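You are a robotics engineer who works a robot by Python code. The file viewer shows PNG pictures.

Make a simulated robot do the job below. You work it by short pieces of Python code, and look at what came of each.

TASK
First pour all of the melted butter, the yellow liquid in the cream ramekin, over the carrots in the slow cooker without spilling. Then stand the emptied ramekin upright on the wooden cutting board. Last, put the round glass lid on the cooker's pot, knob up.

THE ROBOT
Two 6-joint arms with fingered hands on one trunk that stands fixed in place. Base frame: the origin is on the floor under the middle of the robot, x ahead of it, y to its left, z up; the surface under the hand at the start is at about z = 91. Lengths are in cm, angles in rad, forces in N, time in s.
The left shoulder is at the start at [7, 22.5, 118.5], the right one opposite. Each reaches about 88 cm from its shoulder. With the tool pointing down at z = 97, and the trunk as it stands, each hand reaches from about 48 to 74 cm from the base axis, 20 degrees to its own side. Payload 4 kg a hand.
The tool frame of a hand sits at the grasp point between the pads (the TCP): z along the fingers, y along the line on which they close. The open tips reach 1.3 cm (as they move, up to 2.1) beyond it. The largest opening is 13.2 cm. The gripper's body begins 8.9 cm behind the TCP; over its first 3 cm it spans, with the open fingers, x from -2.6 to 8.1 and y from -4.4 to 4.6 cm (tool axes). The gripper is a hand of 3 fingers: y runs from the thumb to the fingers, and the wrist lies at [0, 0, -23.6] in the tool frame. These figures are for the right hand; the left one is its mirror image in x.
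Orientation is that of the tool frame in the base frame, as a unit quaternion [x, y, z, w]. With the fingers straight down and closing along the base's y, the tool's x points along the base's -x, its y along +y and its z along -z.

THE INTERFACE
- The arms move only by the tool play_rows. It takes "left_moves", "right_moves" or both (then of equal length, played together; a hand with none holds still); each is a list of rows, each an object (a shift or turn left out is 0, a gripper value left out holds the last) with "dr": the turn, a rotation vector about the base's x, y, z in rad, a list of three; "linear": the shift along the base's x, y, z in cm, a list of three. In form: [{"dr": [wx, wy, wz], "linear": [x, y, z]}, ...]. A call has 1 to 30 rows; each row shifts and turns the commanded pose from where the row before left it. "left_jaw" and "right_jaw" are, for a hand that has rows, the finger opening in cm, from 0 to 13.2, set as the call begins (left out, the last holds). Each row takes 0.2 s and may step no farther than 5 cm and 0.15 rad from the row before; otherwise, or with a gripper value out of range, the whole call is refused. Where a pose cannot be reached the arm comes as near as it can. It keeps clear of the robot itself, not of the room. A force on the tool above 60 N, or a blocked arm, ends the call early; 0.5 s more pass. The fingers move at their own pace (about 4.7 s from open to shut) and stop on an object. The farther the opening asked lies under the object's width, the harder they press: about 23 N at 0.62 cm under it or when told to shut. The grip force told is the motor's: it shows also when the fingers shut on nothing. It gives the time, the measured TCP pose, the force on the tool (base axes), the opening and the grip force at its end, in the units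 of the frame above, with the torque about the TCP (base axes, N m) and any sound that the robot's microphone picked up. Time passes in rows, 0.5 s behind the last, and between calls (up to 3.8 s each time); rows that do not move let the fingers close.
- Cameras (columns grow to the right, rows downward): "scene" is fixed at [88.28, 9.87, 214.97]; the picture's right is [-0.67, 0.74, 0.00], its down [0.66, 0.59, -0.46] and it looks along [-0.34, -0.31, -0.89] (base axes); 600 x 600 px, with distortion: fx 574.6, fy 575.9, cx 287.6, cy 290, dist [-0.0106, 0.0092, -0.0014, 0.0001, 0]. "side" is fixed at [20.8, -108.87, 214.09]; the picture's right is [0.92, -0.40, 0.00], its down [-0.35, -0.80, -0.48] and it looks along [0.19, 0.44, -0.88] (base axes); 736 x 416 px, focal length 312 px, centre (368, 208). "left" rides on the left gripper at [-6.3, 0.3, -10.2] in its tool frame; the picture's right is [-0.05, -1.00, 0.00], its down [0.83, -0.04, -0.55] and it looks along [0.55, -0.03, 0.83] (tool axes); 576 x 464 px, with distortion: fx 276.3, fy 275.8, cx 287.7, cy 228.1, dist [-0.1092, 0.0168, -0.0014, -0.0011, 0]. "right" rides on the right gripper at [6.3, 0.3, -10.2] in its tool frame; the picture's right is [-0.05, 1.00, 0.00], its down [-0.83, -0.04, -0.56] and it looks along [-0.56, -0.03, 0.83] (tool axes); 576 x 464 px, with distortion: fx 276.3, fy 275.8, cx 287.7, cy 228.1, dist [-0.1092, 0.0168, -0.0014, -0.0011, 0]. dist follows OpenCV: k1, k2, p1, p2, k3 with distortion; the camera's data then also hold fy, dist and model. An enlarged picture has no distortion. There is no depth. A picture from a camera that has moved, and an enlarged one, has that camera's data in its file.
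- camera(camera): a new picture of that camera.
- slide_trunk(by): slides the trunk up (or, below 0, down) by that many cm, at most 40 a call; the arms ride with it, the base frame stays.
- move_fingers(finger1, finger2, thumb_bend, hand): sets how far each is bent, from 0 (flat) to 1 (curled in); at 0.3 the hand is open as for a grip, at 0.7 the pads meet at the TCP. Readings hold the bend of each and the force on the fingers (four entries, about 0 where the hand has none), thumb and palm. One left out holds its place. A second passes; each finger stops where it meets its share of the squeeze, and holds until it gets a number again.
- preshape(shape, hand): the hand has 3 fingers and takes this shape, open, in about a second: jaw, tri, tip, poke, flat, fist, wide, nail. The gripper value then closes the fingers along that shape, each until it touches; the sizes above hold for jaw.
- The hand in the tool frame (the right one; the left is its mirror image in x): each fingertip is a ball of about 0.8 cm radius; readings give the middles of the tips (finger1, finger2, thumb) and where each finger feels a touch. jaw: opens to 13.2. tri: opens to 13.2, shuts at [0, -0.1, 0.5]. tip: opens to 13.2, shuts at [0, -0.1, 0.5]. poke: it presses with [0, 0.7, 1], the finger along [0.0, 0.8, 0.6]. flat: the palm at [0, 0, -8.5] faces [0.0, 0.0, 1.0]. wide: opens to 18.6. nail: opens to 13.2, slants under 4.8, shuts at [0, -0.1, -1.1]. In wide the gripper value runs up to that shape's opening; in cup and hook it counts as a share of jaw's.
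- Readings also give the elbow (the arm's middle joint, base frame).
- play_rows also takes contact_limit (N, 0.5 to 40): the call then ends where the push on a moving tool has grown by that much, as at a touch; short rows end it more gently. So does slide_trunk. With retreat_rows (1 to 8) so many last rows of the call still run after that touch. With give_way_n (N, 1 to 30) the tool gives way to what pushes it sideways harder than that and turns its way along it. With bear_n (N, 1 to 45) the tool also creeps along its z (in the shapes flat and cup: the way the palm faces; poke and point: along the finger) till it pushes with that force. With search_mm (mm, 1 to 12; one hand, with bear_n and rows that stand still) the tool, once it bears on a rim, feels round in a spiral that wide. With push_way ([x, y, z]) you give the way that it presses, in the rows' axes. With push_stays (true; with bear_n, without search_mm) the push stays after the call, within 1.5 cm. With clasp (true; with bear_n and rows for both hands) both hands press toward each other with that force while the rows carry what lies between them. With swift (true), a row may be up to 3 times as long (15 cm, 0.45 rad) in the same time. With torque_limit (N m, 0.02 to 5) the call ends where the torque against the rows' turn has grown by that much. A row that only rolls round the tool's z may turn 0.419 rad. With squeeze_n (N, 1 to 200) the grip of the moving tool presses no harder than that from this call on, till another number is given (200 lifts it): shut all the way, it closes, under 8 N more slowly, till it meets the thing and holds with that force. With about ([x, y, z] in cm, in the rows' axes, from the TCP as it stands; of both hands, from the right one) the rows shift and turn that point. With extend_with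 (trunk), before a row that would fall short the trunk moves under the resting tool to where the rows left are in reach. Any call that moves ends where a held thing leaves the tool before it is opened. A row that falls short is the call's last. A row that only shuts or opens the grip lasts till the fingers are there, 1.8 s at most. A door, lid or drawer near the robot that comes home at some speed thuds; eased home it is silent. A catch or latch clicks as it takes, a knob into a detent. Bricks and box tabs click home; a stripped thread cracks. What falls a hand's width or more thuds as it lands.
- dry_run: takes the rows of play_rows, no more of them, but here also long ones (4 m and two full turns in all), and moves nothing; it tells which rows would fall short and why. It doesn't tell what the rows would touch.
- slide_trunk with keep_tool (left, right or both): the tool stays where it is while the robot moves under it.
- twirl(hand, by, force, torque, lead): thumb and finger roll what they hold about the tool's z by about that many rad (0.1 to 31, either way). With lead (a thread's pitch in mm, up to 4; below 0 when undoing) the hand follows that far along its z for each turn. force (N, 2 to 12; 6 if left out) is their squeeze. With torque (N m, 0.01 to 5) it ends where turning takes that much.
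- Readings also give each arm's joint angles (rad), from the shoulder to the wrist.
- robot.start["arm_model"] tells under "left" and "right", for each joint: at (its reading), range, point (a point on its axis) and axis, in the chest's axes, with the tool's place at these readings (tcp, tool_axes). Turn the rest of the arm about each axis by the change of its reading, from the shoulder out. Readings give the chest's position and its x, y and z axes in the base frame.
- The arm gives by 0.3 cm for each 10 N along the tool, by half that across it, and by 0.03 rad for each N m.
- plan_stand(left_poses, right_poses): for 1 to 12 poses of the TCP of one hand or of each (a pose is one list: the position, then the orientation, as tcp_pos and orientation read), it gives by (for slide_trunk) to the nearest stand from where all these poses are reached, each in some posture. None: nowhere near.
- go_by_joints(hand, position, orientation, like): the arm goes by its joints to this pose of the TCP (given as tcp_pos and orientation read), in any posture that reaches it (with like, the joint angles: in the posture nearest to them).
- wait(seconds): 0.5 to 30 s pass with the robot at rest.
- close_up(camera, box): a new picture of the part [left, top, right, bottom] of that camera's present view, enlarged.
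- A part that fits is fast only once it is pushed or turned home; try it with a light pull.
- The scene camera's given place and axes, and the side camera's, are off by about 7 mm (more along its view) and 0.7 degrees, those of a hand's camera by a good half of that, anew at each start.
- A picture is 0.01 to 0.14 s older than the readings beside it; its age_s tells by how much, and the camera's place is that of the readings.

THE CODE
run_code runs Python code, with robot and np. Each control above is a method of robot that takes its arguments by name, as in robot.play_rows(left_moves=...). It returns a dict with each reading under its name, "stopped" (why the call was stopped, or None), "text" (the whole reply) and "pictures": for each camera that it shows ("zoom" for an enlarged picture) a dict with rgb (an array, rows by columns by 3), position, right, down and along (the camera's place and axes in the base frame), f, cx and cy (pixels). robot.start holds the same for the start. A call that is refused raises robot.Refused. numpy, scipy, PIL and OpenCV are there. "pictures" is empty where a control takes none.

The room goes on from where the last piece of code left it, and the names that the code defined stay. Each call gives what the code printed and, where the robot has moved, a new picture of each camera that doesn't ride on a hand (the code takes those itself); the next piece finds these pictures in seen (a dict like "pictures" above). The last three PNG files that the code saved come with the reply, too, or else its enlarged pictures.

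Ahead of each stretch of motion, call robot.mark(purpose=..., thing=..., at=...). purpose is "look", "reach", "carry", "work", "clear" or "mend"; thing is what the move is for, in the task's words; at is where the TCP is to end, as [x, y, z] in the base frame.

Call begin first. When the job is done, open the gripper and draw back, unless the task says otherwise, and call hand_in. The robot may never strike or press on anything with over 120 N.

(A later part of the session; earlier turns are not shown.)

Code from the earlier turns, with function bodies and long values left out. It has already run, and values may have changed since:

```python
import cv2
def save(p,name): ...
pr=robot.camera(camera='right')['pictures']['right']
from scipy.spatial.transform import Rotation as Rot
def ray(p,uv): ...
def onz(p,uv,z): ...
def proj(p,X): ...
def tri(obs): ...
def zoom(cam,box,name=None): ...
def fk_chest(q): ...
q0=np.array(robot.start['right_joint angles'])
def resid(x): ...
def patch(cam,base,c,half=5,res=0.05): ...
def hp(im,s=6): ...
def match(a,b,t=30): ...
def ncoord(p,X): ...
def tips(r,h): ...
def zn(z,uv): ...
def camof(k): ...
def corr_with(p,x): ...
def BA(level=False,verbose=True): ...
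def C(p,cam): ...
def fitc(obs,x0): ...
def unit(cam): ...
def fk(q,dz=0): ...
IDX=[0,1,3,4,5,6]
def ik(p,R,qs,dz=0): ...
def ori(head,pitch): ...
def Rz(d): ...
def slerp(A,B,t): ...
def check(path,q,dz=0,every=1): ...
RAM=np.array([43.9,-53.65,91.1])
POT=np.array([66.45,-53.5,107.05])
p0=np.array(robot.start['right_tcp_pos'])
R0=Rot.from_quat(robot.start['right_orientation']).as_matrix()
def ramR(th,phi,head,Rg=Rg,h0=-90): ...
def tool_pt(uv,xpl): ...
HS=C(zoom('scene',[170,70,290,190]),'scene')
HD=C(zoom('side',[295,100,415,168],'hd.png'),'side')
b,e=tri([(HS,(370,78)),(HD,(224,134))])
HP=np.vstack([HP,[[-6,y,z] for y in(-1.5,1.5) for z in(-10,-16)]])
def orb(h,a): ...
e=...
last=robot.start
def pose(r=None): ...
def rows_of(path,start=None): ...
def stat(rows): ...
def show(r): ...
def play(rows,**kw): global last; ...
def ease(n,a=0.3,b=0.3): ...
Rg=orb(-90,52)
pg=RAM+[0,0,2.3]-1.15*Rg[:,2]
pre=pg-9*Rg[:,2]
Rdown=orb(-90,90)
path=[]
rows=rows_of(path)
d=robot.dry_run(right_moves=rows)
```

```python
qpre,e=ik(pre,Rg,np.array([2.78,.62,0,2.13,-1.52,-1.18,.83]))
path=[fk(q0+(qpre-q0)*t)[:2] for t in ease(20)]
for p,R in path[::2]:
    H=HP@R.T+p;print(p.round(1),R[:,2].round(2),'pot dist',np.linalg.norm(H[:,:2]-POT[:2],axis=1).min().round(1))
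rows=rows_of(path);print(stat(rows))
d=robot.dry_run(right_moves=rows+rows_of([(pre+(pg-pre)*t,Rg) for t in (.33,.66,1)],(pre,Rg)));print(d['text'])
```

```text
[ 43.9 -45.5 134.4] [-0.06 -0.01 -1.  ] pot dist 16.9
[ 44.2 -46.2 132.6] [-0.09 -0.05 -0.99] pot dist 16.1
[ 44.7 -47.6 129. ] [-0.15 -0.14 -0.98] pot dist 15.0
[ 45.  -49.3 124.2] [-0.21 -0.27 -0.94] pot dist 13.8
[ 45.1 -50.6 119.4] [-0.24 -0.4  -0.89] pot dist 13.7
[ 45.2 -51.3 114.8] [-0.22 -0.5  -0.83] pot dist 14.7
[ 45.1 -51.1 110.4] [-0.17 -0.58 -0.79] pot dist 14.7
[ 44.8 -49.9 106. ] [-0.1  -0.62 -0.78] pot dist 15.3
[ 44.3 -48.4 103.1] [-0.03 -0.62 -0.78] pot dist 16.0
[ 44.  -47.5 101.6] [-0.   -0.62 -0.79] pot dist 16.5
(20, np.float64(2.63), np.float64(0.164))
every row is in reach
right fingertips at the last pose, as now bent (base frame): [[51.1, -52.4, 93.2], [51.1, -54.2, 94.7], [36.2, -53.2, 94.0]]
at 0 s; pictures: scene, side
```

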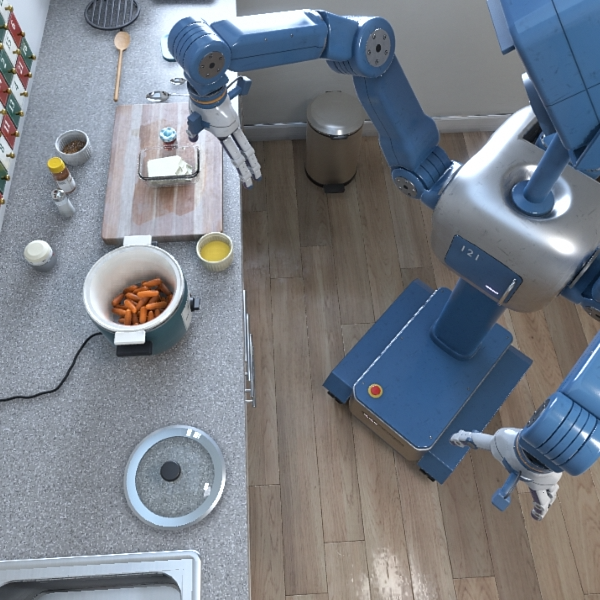

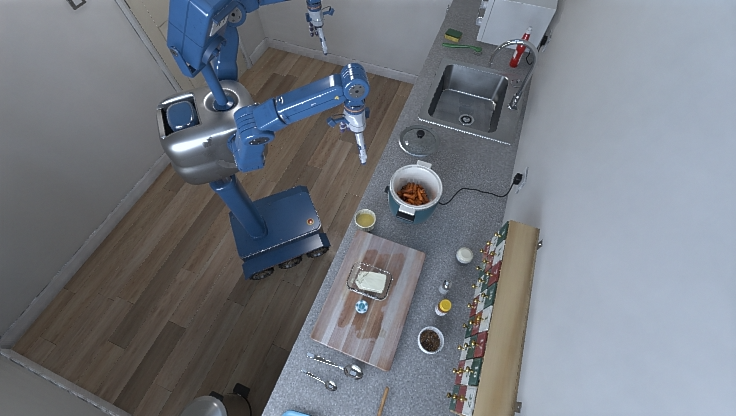

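```python
path=[fk(q0+(qpre-q0)*t)[:2] for t in ease(21,.25,.25)]
rows=rows_of(path);print(stat(rows))
robot.mark(purpose='reach',thing='cream ramekin',at=pg.round(1).tolist())
play(rows,right_jaw=12.0)
print(pre,Rot.from_matrix(Rg).as_quat())
h1=robot.camera(camera='right')['pictures']['right']
def circ(c,r,n=60):
    t=np.linspace(0,2*np.pi,n);return np.c_[c[0]+r*np.cos(t),c[1]+r*np.sin(t),np.full(n,c[2])]
def over(p,cam,curves,name,s=2):
    im=cv2.resize(np.asarray(p['rgb']).astype(np.uint8),None,fx=s,fy=s,interpolation=cv2.INTER_CUBIC)
    for c in curves:
        for uv in proj(C(p,cam),c): cv2.circle(im,tuple(int(v) for v in (uv*s).round()),1,(255,0,0),-1)
    save(im,name)
over(h1,'right',[circ([43.9,-53.65,95.55],4.54),circ([43.9,-53.65,91.3],4.2)],'h1.png')
```

```text
(21, np.float64(2.43), np.float64(0.154))
Traceback (most recent call last):
  File "code18", line 5, in <module>
    play(rows,right_jaw=12.0)
    ~~~~^^^^^^^^^^^^^^^^^^^^^
  File "code16", line 18, in play
    last=robot.play_rows(right_moves=rows,**kw);show(last);return last
Refused: row 6 steps farther than a row can; nothing moved
at 0 s; pictures: scene, side
```

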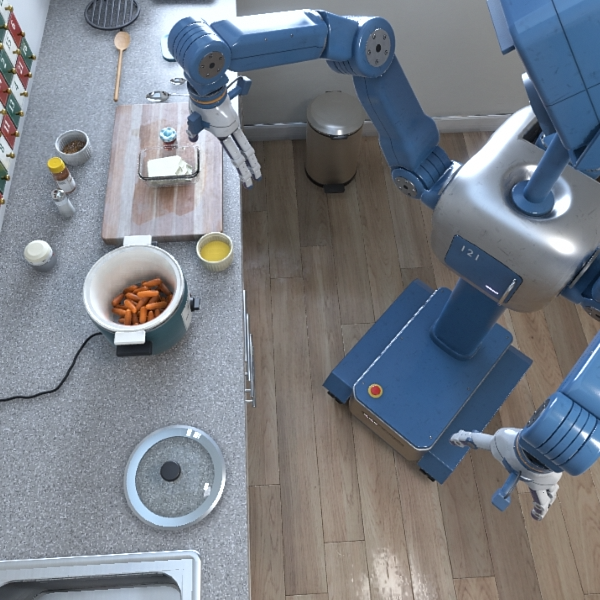

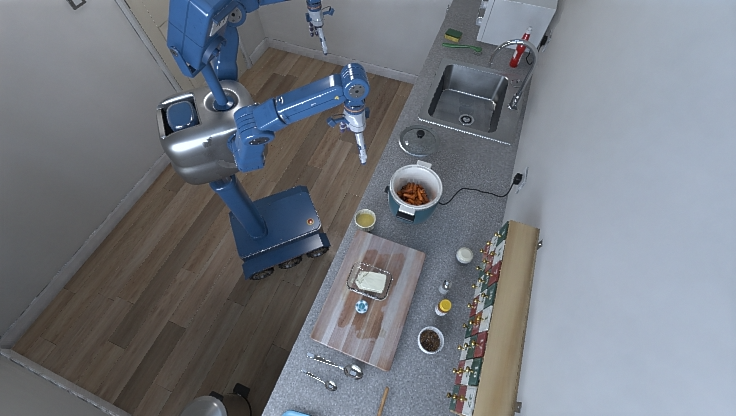

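```python
path=[fk(q0+(qpre-q0)*t)[:2] for t in ease(23,.25,.25)]
rows=rows_of(path);print(stat(rows))
robot.mark(purpose='reach',thing='cream ramekin',at=pg.round(1).tolist())
play(rows,right_jaw=12.0)
print(pre,Rot.from_matrix(Rg).as_quat())
h1=robot.camera(camera='right')['pictures']['right']
def circ(c,r,n=60):
    t=np.linspace(0,2*np.pi,n);return np.c_[c[0]+r*np.cos(t),c[1]+r*np.sin(t),np.full(n,c[2])]
def over(p,cam,curves,name,s=2):
    im=cv2.resize(np.asarray(p['rgb']).astype(np.uint8),None,fx=s,fy=s,interpolation=cv2.INTER_CUBIC)
    for c in curves:
        for uv in proj(C(p,cam),c): cv2.circle(im,tuple(int(v) for v in (uv*s).round()),1,(255,0,0),-1)
    save(im,name)
over(h1,'right',[circ([43.9,-53.65,95.55],4.54),circ([43.9,-53.65,91.3],4.2)],'h1.png')
```

```text
(23, np.float64(2.18), np.float64(0.138))
stopped None
  t 5.7
  right_tcp_pos [43.44, -47.47, 101.43]
  right_orientation [0.666, 0.669, -0.233, 0.232]
  right_contact_force [0.4, -0.4, 0.6]
  right_wrist_torque [-0.03, 0.02, -0.02]
  right_finger_gap 11.84
  right_grip_force 0.0
  right_shape jaw
  right_bend [0.34, 0.34, 0.35]
  right_finger forces [0.0, 0.1, 0.0, 0.1, 0.1, 0.0]
  right_fingertips [[1.19, 6.87, 0.47], [-1.23, 6.76, 0.5], [0.0, -6.88, 0.48]]
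  right_joint angles [2.78, 0.628, 0.0, 2.145, -1.541, -1.197, 0.843]
  right_elbow [19.07, -41.53, 141.44]
  chest position [2.16, -0.05, 118.42]
[ 43.9        -47.40103603 101.39830915] [ 0.6685826   0.6685826  -0.23021145  0.23021145]
at 6 s; pictures: scene, side, h1.png
```

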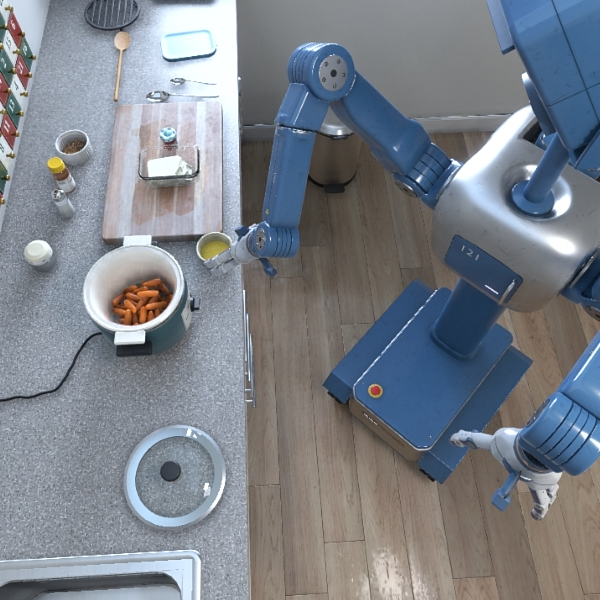

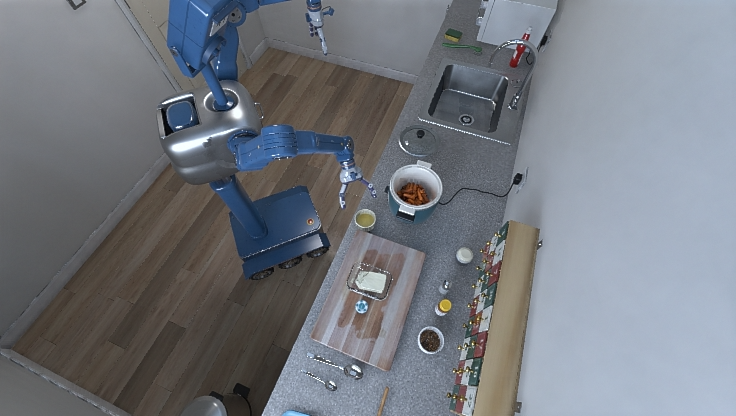

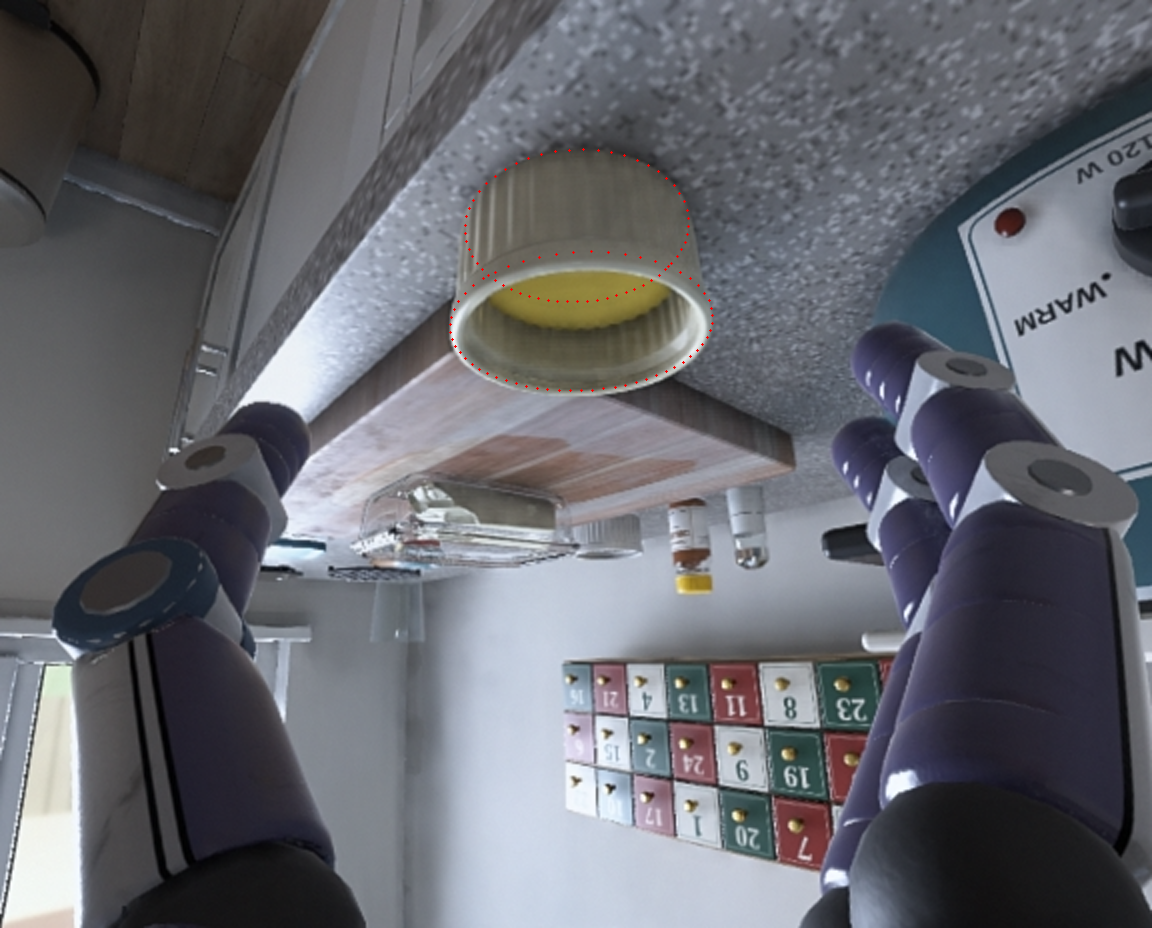

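```python
pg=np.array([43.92,-53.8,93.4])-0.5*Rg[:,2]
p,R=pose()
rows=rows_of([(p+(pg-p)*t,slerp(R,Rg,t)) for t in ease(9,.25,.5)]);print(stat(rows),pg)
robot.mark(purpose='reach',thing='cream ramekin',at=pg.round(1).tolist())
r=play(rows)
if r['stopped'] is None and np.linalg.norm(pose()[0]-pg)<0.5 and np.linalg.norm(r['right_contact_force'])<4:
    r=play([{}]*8,right_jaw=0,squeeze_n=16)
h2=robot.camera(camera='right')['pictures']['right']
over(h2,'right',[circ([43.9,-53.65,95.55],4.54),circ([43.9,-53.65,91.3],4.2)],'h2.png')
zoom('side',[325,190,405,240],'zs.png');zoom('scene',[175,210,265,300],'zc.png');
print(r['text'])
```

```text
(9, np.float64(1.72), np.float64(0.001)) [ 43.92       -53.49216926  93.79400538]
stopped None
  t 8.4
  right_tcp_pos [44.09, -53.51, 93.58]
  right_orientation [0.672, 0.666, -0.231, 0.228]
  right_contact_force [0.6, -0.1, 0.0]
  right_wrist_torque [-0.01, 0.0, -0.02]
  right_finger_gap 11.84
  right_grip_force 0.0
  right_shape jaw
  right_bend [0.34, 0.34, 0.35]
  right_finger forces [0.1, 0.1, 0.0, 0.0, 0.1, 0.0]
  right_fingertips [[1.19, 6.87, 0.47], [-1.23, 6.76, 0.5], [0.0, -6.88, 0.48]]
  right_joint angles [2.609, 0.894, 0.0, 2.021, -1.817, -1.22, 0.846]
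  right_elbow [20.07, -47.4, 134.17]
  chest position [2.19, -0.01, 118.42]
stopped None
  t 12.2
  right_tcp_pos [44.09, -53.49, 93.59]
  right_orientation [0.671, 0.667, -0.23, 0.229]
  right_contact_force [-1.3, -0.6, 0.9]
  right_mean force [-0.22, -0.2, 0.06]
  right_wrist_torque [0.06, -0.08, 0.05]
  right_finger_gap 7.49
  right_grip_force 15.3
  right_shape jaw
  right_bend [0.49, 0.49, 0.45]
  right_finger forces [9.1, 8.5, 0.0, 0.1, 17.8, 0.0]
  right_fingertips [[1.17, 4.19, 0.54], [-1.2, 4.32, 0.48], [-0.06, -5.45, 0.38]]
  right_touch [[1.09, 3.68, 0.54], [-1.04, 3.79, 0.38], [-0.01, -4.86, -0.34]]
  right_joint angles [2.611, 0.894, 0.0, 2.023, -1.817, -1.22, 0.848]
  right_elbow [20.21, -47.55, 134.1]
  chest position [2.18, -0.03, 118.42]
t: 12.2
left_tcp_pos: [54.78, 22.5, 125.55]
left_orientation: [0.001, 1.0, 0.0, -0.002]
left_contact_force: [-0.1, 0.4, -0.2]
left_mean force: [0.04, -0.06, -0.13]
left_wrist_torque: [-0.02, -0.01, -0.04]
left_finger_gap: 13.19
left_grip_force: 0.1
left_shape: jaw
left_bend: [0.3, 0.3, 0.3]
left_finger forces: [0.1, 0.0, 0.0, 0.0, 0.0, 0.0]
left_fingertips: [[-1.15, 7.4, 0.52], [1.26, 7.41, 0.54], [0.01, -7.51, 0.43]]
left_joint angles: [2.817, 0.0, 0.0, 1.274, 0.0, -1.527, 1.571]
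left_elbow: [20.1, 22.55, 148.3]
right_tcp_pos: [44.09, -53.49, 93.59]
right_orientation: [0.671, 0.667, -0.23, 0.229]
right_contact_force: [-1.3, -0.6, 0.9]
right_mean force: [-0.22, -0.2, 0.06]
right_wrist_torque: [0.06, -0.08, 0.05]
right_finger_gap: 7.49
right_grip_force: 15.3
right_shape: jaw
right_bend: [0.49, 0.49, 0.45]
right_finger forces: [9.1, 8.5, 0.0, 0.1, 17.8, 0.0]
right_fingertips: [[1.17, 4.19, 0.54], [-1.2, 4.32, 0.48], [-0.06, -5.45, 0.38]]
right_touch: [[1.09, 3.68, 0.54], [-1.04, 3.79, 0.38], [-0.01, -4.86, -0.34]]
right_joint angles: [2.611, 0.894, 0.0, 2.023, -1.817, -1.22, 0.848]
right_elbow: [20.21, -47.55, 134.1]
right joints allow a turn about the tool's z of: [2.094, -3.84]
trunk travel left (down, up): [-71.8, 12.2]
chest position: [2.18, -0.03, 118.42]
chest axes: [[0.9998, 0.0001, -0.0191], [-0.0001, 1.0, 0.0001], [0.0191, -0.0001, 0.9998]]
at 12 s; pictures: scene, side, h2.png, zs.png, zc.png
```

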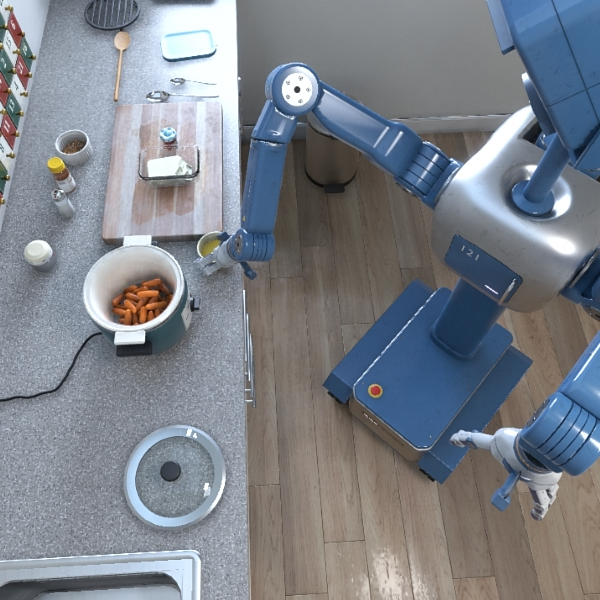

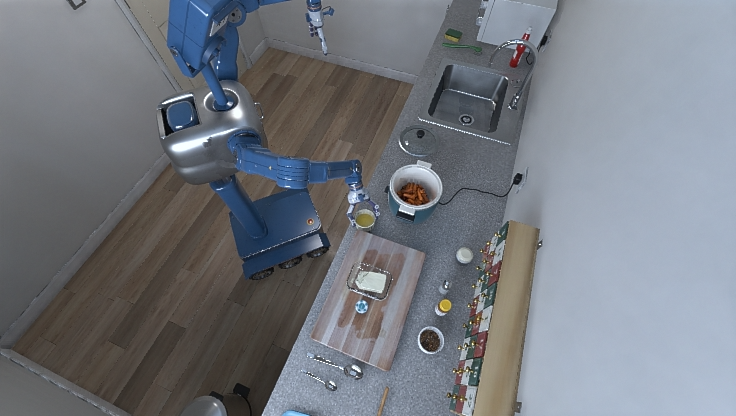

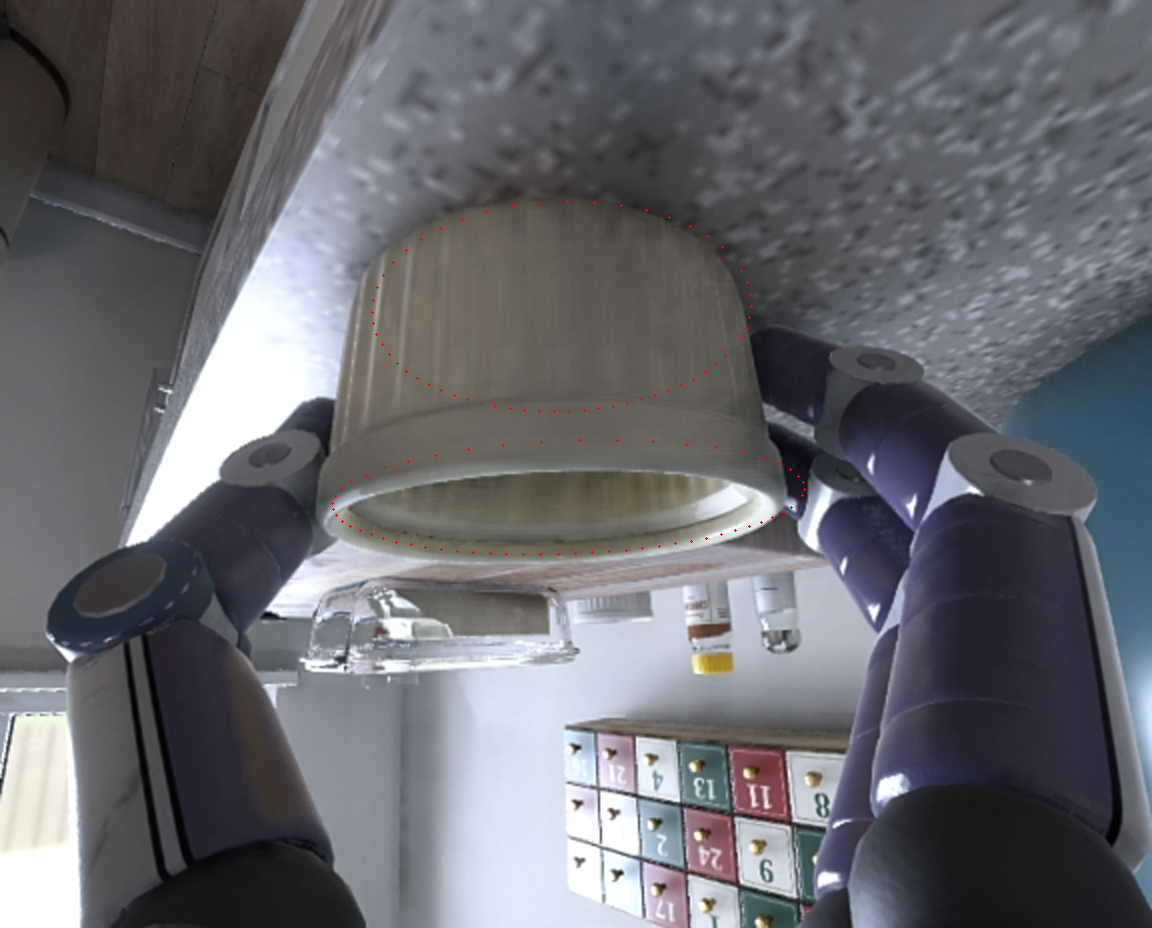

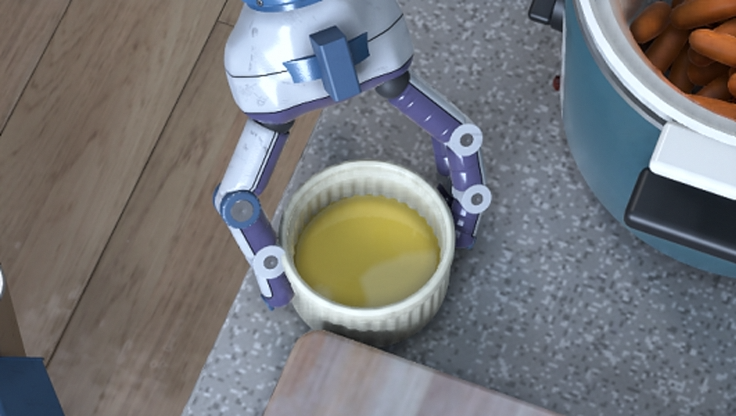

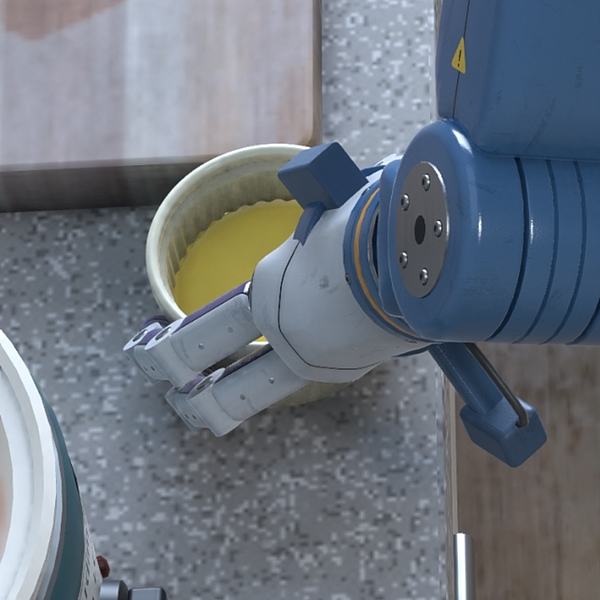

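```python
pG,RG=pose();RAMG=np.array([43.55,-53.65,91.15])
phi=-40;d=np.radians(-90+phi);dv=np.array([np.cos(d),np.sin(d),0]);ax=np.cross([0,0,1],dv)
lipv=RAMG+4.4*dv+[0,0,4.7]-pG
YW=Rz(15);dw=YW@dv
def pour_pose(th):
    M=YW@Rot.from_rotvec(ax*np.radians(th)).as_matrix()
    L=np.r_[POT[:2]-1.5*dw[:2],np.interp(th,[0,45,90,125],[114.8,111,109.7,110])]
    return L-M@lipv,M@RG
RP=np.vstack([circ(RAMG,4.3,17),circ(RAMG+[0,0,4.7],4.55,17)]);RPt=(RP-pG)@RG
HP=np.array([[x,y,z] for x in(-2.8,2.8) for y in(-4.6,4.6) for z in(-9,-14)]+[[8.6,y,z] for y in(-1.5,2) for z in(-9.5,-13)]+[[x,y,z] for x in(-2.2,2.2) for y,z in((5.2,1.3),(6.2,-2),(7,-5))]+[[x,y,z] for x in(-1,1) for y,z in((-6.3,1.3),(-6.8,-2),(-7.2,-5))]+[[5*np.cos(a),5*np.sin(a),z] for a in np.arange(0,6.28,.785) for z in(-18,-24)]+[[-5,y,z] for y in(-1,1) for z in(-10,-14.5)])
def potclear(p,R,pts):
    H=pts@R.T+p;dr=np.linalg.norm(H[:,:2]-POT[:2],axis=1)-10.9;dz=H[:,2]-POT[2]
    return np.where((dr>0)|(dz>0),np.hypot(np.maximum(dr,0),np.maximum(dz,0)),np.maximum(dr,dz)).min()
def bez(P,ts):
    P=np.array(P,float);from math import comb
    n=len(P)-1;u=np.linspace(0,1,400);B=sum(comb(n,i)*np.outer(u**i*(1-u)**(n-i),P[i]) for i in range(n+1))
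    s=np.r_[0,np.cumsum(np.linalg.norm(np.diff(B,axis=0),axis=1))];s/=s[-1]
    return np.array([[np.interp(t,s,B[:,k]) for k in range(3)] for t in ts])
def sm(t,a,b):
    u=np.clip((t-a)/(b-a),0,1);return u*u*(3-2*u)
p1,R1=pour_pose(12)
ts=ease(26,.3,.3)
pts=bez([pG,pG+[0,0,14],pG+[-1,1,24],[52,-50,115],p1],ts)
path=[(p,slerp(np.eye(3),YW,sm(t,.1,1))@Rot.from_rotvec(ax*np.radians(12*sm(t,.7,1))).as_matrix()@RG) for p,t in zip(pts,ts)]
print([round(potclear(p,R,np.vstack([HP,RPt])),1) for p,R in path])
q=check(path,np.array(last['right_joint angles']),every=3)
pp=[pour_pose(t) for t in range(20,126,15)]
q=check(pp,q);print([round(potclear(p,R,np.vstack([HP,RPt])),1) for p,R in pp])
rows=rows_of(path);print(stat(rows))
print(robot.dry_run(right_moves=rows)['text'])
print(robot.dry_run(right_moves=rows_of(path[1::2]+pp))['text'])
```

```text
[np.float64(4.5), np.float64(4.5), np.float64(4.5), np.float64(4.5), np.float64(4.5), np.float64(4.5), np.float64(4.5), np.float64(4.7), np.float64(5.2), np.float64(5.3), np.float64(5.2), np.float64(4.8), np.float64(4.7), np.float64(4.7), np.float64(4.9), np.float64(4.9), np.float64(4.7), np.float64(4.3), np.float64(3.8), np.float64(3.3), np.float64(2.9), np.float64(2.6), np.float64(2.4), np.float64(2.3), np.float64(2.2), np.float64(2.2)]
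0 [ 44.1 -53.5  93.7] [ 2.61  0.89  2.02 -1.82 -1.22  0.85] err 0.00 marg 0.36 dq 0.00
3 [ 44.1 -53.5  96. ] [ 2.69  0.91  2.03 -1.79 -1.27  0.79] err 0.00 marg 0.28 dq 0.04
6 [ 44.1 -53.4 101. ] [ 2.84  0.92  2.04 -1.72 -1.36  0.69] err 0.00 marg 0.13 dq 0.06
9 [ 44.7 -52.9 108. ] [ 2.99  0.84  2.01 -1.58 -1.4   0.53] err 0.00 marg -0.02 dq 0.06
12 [ 48.6 -51.5 113.5] [ 2.95  0.6   1.87 -1.36 -1.27  0.35] err 0.00 marg 0.01 dq 0.09
15 [ 55.4 -49.9 114.3] [ 2.77  0.41  1.65 -1.16 -1.13  0.19] err 0.00 marg 0.19 dq 0.08
18 [ 62.3 -48.6 113.6] [ 2.6   0.34  1.39 -0.96 -1.04  0.02] err 0.00 marg 0.37 dq 0.09
21 [ 67.2 -47.9 112.9] [ 2.47  0.31  1.16 -0.76 -1.02 -0.12] err 0.00 marg 0.50 dq 0.07
24 [ 69.4 -47.6 112.6] [ 2.38  0.29  1.03 -0.69 -1.05 -0.18] err 0.00 marg 0.58 dq 0.03
25 [ 69.6 -47.5 112.6] [ 2.38  0.29  1.02 -0.68 -1.05 -0.18] err 0.00 marg 0.59 dq 0.01
0 [ 69.6 -47.4 112.7] [ 2.41  0.35  1.03 -0.58 -1.01 -0.23] err 0.00 marg 0.55 dq 0.10
1 [ 69.6 -47.5 112.8] [ 2.47  0.46  1.05 -0.38 -0.94 -0.35] err 0.00 marg 0.50 dq 0.20
2 [ 69.4 -47.9 113.1] [ 2.5   0.59  1.06 -0.16 -0.92 -0.49] err 0.00 marg 0.46 dq 0.22
3 [ 69.1 -48.6 113.9] [ 2.51  0.71  1.03  0.08 -0.94 -0.64] err 0.00 marg 0.45 dq 0.24
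4 [ 68.7 -49.5 114.4] [ 2.49  0.82  0.99  0.33 -1.01 -0.78] err 0.00 marg 0.48 dq 0.25
5 [ 68.1 -50.6 114.8] [ 2.41  0.9   0.93  0.61 -1.12 -0.9 ] err 0.00 marg 0.56 dq 0.28
6 [ 67.6 -51.9 115.2] [ 2.27  0.94  0.86  0.91 -1.28 -0.97] err 0.00 marg 0.69 dq 0.31
7 [ 67.  -53.1 115.3] [ 2.08  0.95  0.77  1.26 -1.47 -0.99] err 0.00 marg 0.54 dq 0.35
[np.float64(1.7), np.float64(1.0), np.float64(0.9), np.float64(1.5), np.float64(2.1), np.float64(2.6), np.float64(2.7), np.float64(2.8)]
(26, np.float64(2.37), np.float64(0.051))
every row is in reach
right fingertips at the last pose, as now bent (base frame): [[73.6, -45.7, 112.3], [74.1, -47.7, 113.4], [64.6, -49.0, 111.6]]
every row is in reach
right fingertips at the last pose, as now bent (base frame): [[69.2, -55.1, 118.6], [70.2, -56.0, 116.7], [64.4, -49.3, 112.6]]
at 12 s; pictures: scene, side
```

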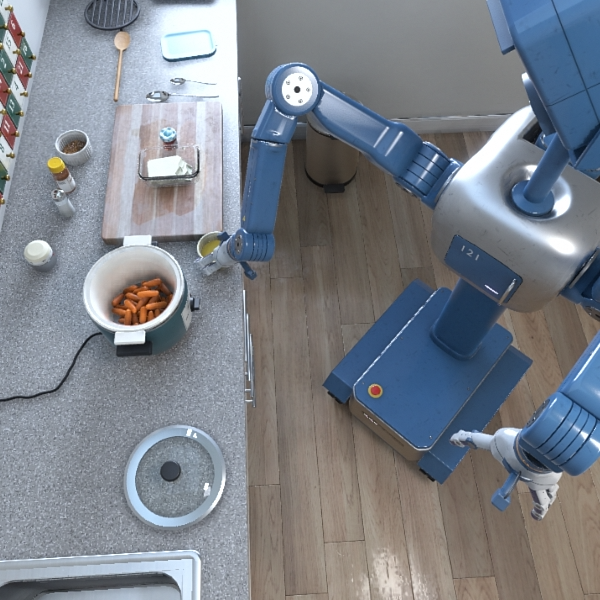

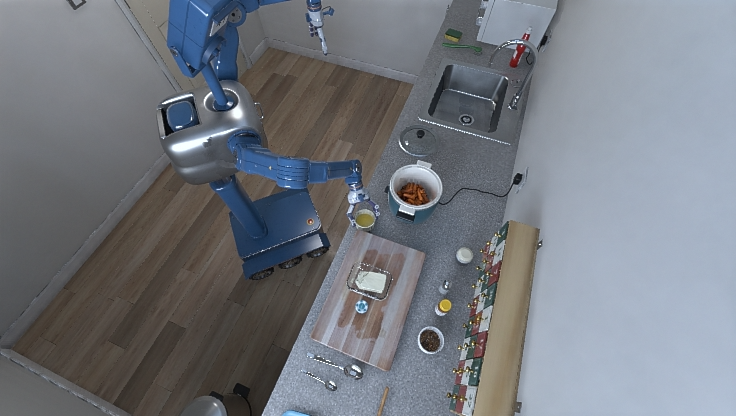

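```python
def pour_pose(th):
    M=YW@Rot.from_rotvec(ax*np.radians(th)).as_matrix()
    L=np.r_[POT[:2]-1.5*dw[:2],np.interp(th,[0,45,65,90,125],[115.2,111.6,110.4,109.7,110])]
    return L-M@lipv,M@RG
p1,R1=pour_pose(12)
pts=bez([pG,pG+[0,0.5,14],pG+[0,5,24],[52,-48.5,115.5],p1],ts)
path=[(p,slerp(np.eye(3),YW,sm(t,.2,1))@Rot.from_rotvec(ax*np.radians(12*sm(t,.7,1))).as_matrix()@RG) for p,t in zip(pts,ts)]
print(min(potclear(p,R,np.vstack([HP,RPt])) for p,R in path))
rows=rows_of(path);print(stat(rows))
t=robot.dry_run(right_moves=rows)['text'];print(t)
assert 'every row' in t
robot.mark(purpose='carry',thing='cream ramekin',at=p1.round(1).tolist())
r=play(rows)
print(p1,Rot.from_matrix(R1).as_quat())
def held(c):
    p,R=pose();return (c-pG)@RG@R.T+p
h3=robot.camera(camera='right')['pictures']['right']
over(h3,'right',[held(circ([43.55,-53.65,95.55],4.54)),held(circ([43.55,-53.65,91.3],4.2)),circ(POT,10.0)],'h3.png')
zoom('side',[360,140,472,224],'zs.png');zoom('scene',[65,228,215,378],'zc.png');
```

```text
2.616899462674297
(26, np.float64(2.36), np.float64(0.053))
every row is in reach
right fingertips at the last pose, as now bent (base frame): [[73.7, -45.7, 112.7], [74.1, -47.7, 113.9], [64.6, -49.0, 112.1]]
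stopped None
  t 17.9
  right_tcp_pos [69.86, -47.42, 113.13]
  right_orientation [0.607, 0.753, -0.102, 0.233]
  right_contact_force [-0.1, 0.7, -1.8]
  right_wrist_torque [0.03, -0.05, 0.02]
  right_finger_gap 7.49
  right_grip_force 15.9
  right_shape jaw
  right_bend [0.49, 0.49, 0.45]
  right_finger forces [9.1, 8.7, 0.1, 0.0, 17.9, 0.1]
  right_fingertips [[1.17, 4.19, 0.54], [-1.2, 4.32, 0.48], [-0.06, -5.45, 0.38]]
  right_touch [[1.14, 3.64, 0.53], [-1.0, 3.77, 0.44], [0.01, -4.86, -0.35]]
  right_joint angles [2.375, 0.284, 0.0, 1.0, -0.674, -1.065, -0.197]
  right_elbow [30.52, -31.91, 138.61]
  chest position [2.29, 0.02, 118.39]
[ 69.57724418 -47.52906122 113.04184825] [ 0.60799372  0.75201238 -0.1005456   0.2339051 ]
at 18 s; pictures: scene, side, h3.png, zs.png, zc.png
```

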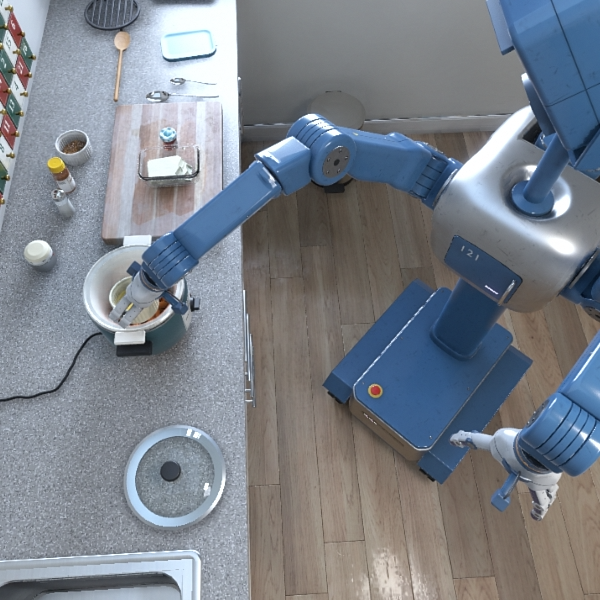

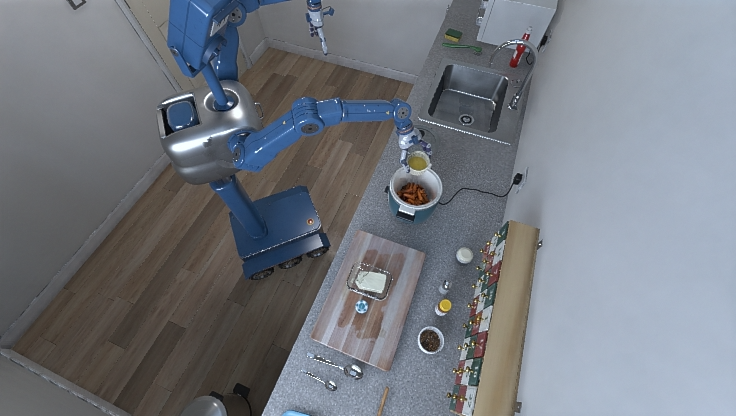

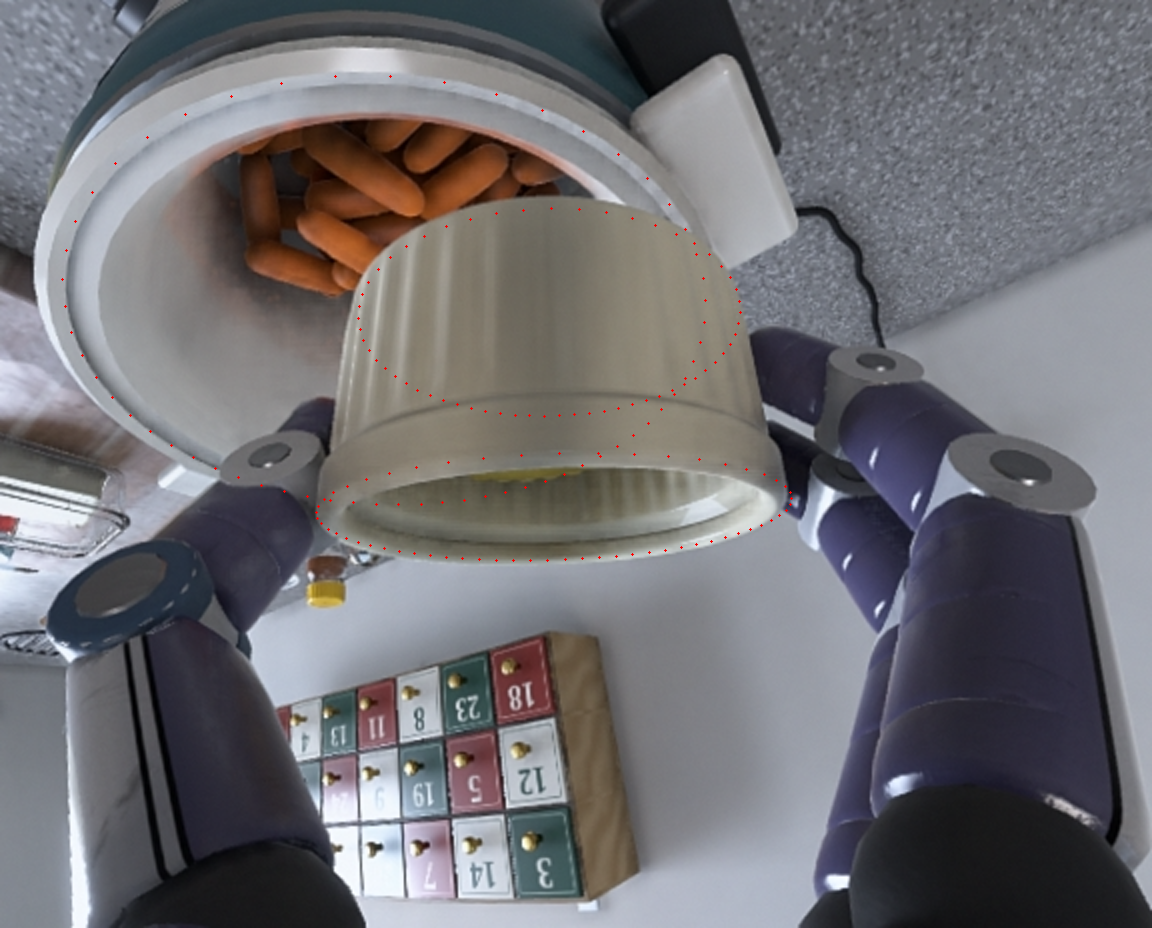

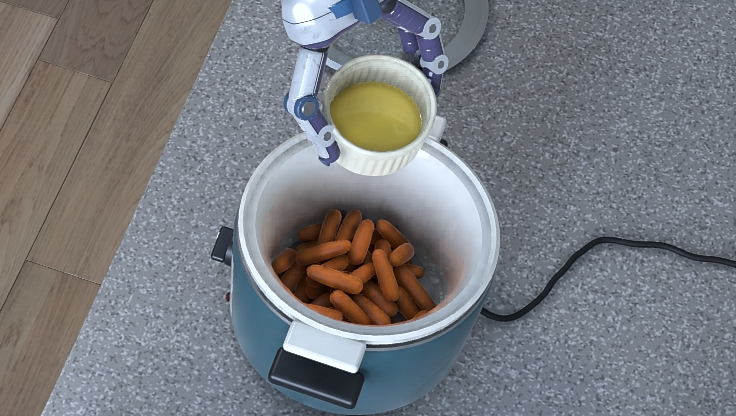

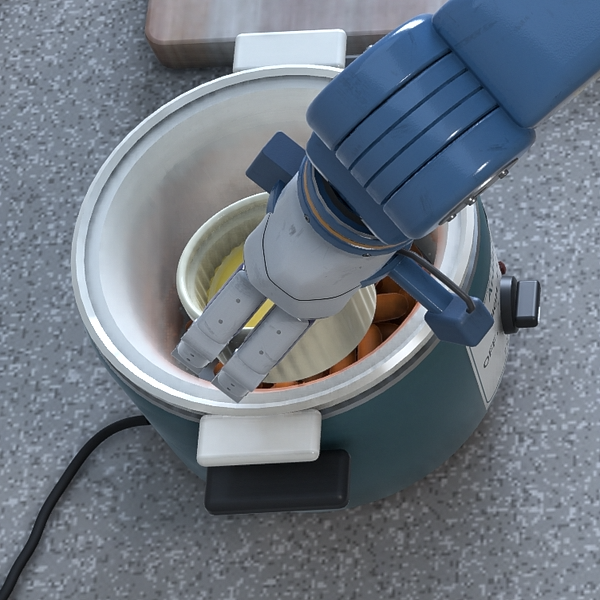

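```python
steps=[2,4,5,5,5,4,3.5,3]+[2.0]*22
ths=12+np.cumsum(steps);print(ths)
rows=rows_of([pour_pose(t) for t in ths]);print(stat(rows))
robot.mark(purpose='work',thing='melted butter',at=pour_pose(118)[0].round(1).tolist())
r=play(rows)
h4=robot.camera(camera='right')['pictures']['right']
over(h4,'right',[held(circ([43.55,-53.65,95.55],4.54)),held(circ([43.55,-53.65,91.3],4.2)),circ(POT,10.0)],'h4.png')
zoom('side',[360,140,472,224],'zs.png');zoom('scene',[65,228,215,378],'zc.png');
```

```text
[14.  18.  23.  28.  33.  37.  40.5 43.5 45.5 47.5 49.5 51.5 53.5 55.5
 57.5 59.5 61.5 63.5 65.5 67.5 69.5 71.5 73.5 75.5 77.5 79.5 81.5 83.5
 85.5 87.5]
(30, np.float64(0.28), np.float64(0.087))
stopped None
  t 24.4
  right_tcp_pos [68.27, -50.09, 114.52]
  right_orientation [0.638, 0.587, 0.497, 0.042]
  right_contact_force [0.1, -0.5, -1.6]
  right_wrist_torque [-0.04, -0.01, 0.03]
  right_finger_gap 7.49
  right_grip_force 16.2
  right_shape jaw
  right_bend [0.5, 0.49, 0.45]
  right_finger forces [9.5, 8.3, 0.0, 0.0, 18.8, 0.1]
  right_fingertips [[1.17, 4.19, 0.54], [-1.2, 4.32, 0.48], [-0.06, -5.45, 0.38]]
  right_touch [[1.07, 3.72, 0.5], [-0.98, 3.72, 0.34], [0.01, -4.81, -0.32]]
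  right_joint angles [2.463, 0.869, 0.0, 0.977, 0.457, -1.054, -0.84]
  right_elbow [22.35, -47.14, 132.97]
  chest position [2.26, 0.02, 118.39]
at 27 s; pictures: scene, side, h4.png, zs.png, zc.png
```

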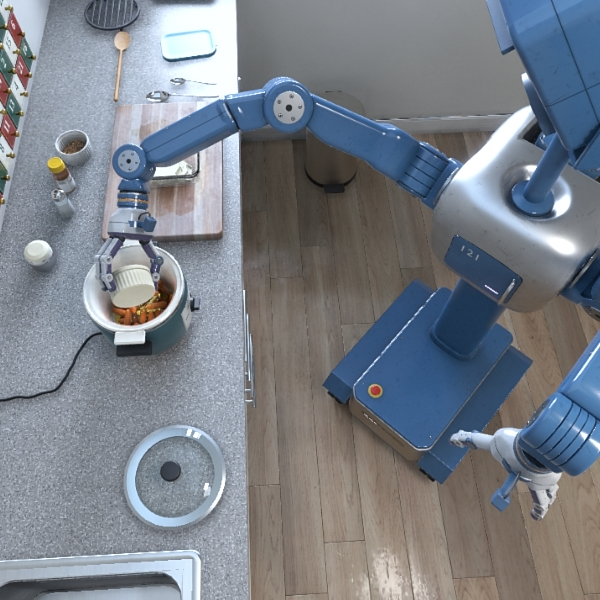

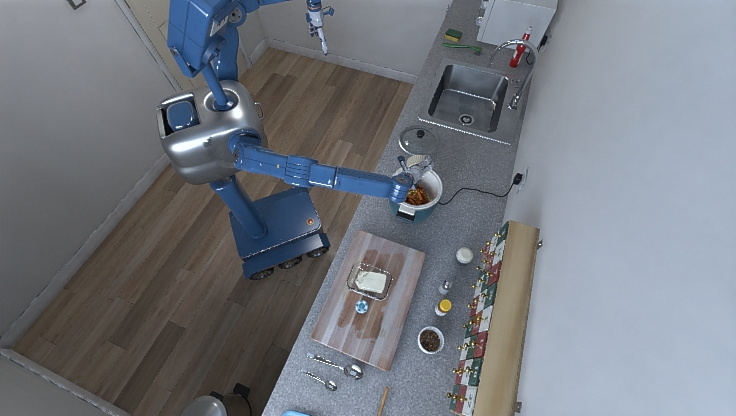

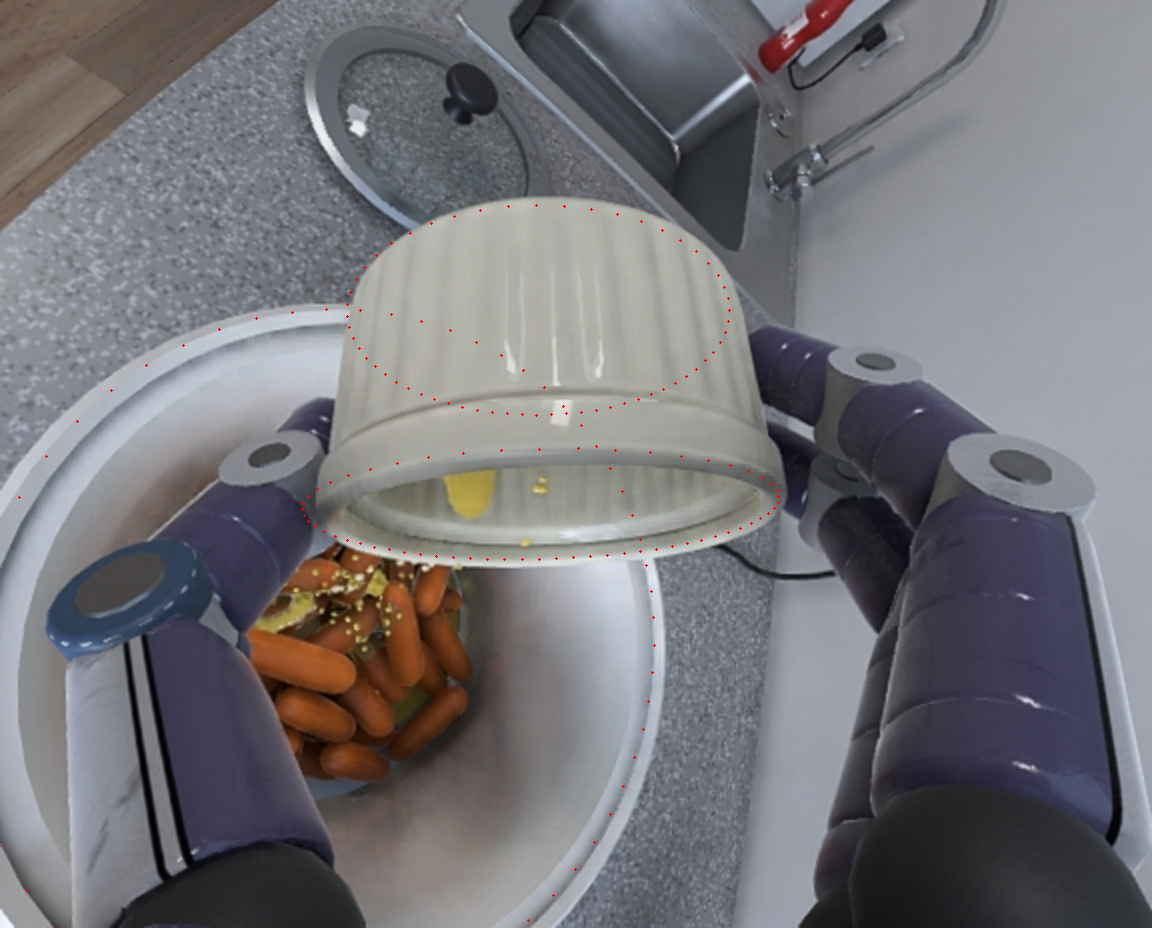

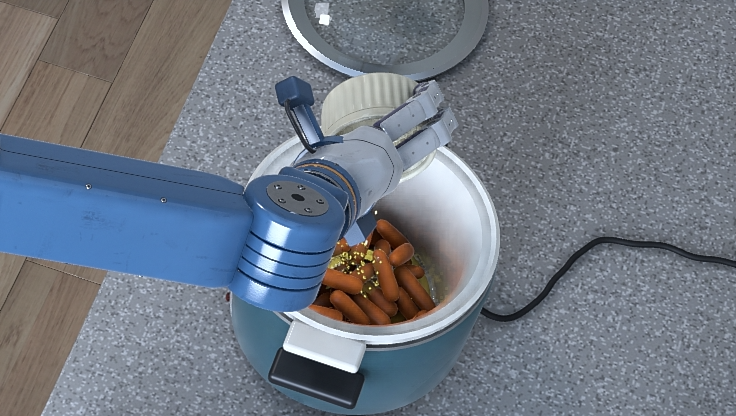

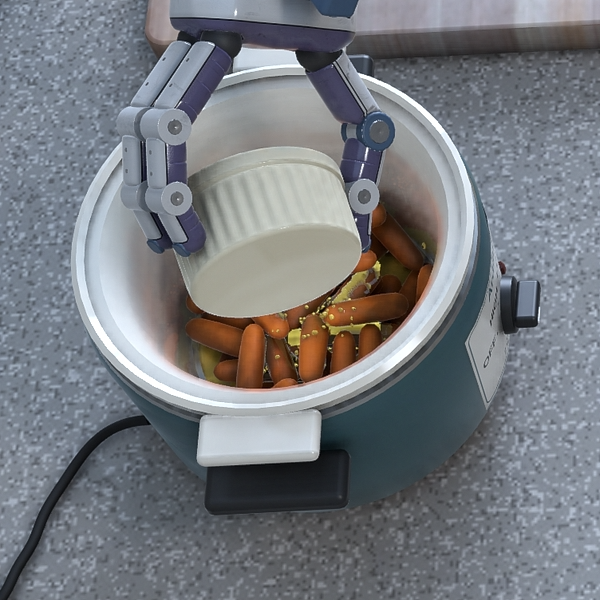

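```python
ths=87.5+(122-87.5)*ease(12,.2,.3)
rows=rows_of([pour_pose(t) for t in ths],pour_pose(87.5));print(stat(rows))
r=play(rows+[{}]*12)
h5=robot.camera(camera='right')['pictures']['right']
over(h5,'right',[],'h5.png')
zoom('side',[360,140,472,224],'zs.png');zoom('scene',[65,228,215,378],'zc.png');
```

```text
(12, np.float64(0.37), np.float64(0.066))
stopped None
  t 37.0
  right_tcp_pos [66.85, -52.9, 115.54]
  right_orientation [0.557, 0.426, 0.711, -0.057]
  right_contact_force [-1.2, 0.6, -1.6]
  right_mean force [-0.2, -0.02, -1.86]
  right_wrist_torque [-0.03, 0.04, 0.02]
  right_finger_gap 7.48
  right_grip_force 15.7
  right_shape jaw
  right_bend [0.5, 0.49, 0.45]
  right_finger forces [9.4, 8.3, 0.0, 0.1, 18.8, 0.0]
  right_fingertips [[1.17, 4.19, 0.54], [-1.2, 4.32, 0.48], [-0.06, -5.45, 0.38]]
  right_touch [[1.16, 3.73, 0.44], [-1.02, 3.78, 0.44], [0.07, -4.83, -0.34]]
  right_joint angles [2.152, 0.963, 0.0, 0.813, 1.159, -1.417, -0.997]
  right_elbow [24.15, -48.93, 126.02]
  chest position [2.26, 0.01, 118.39]
at 39 s; pictures: scene, side, h5.png, zs.png, zc.png
```

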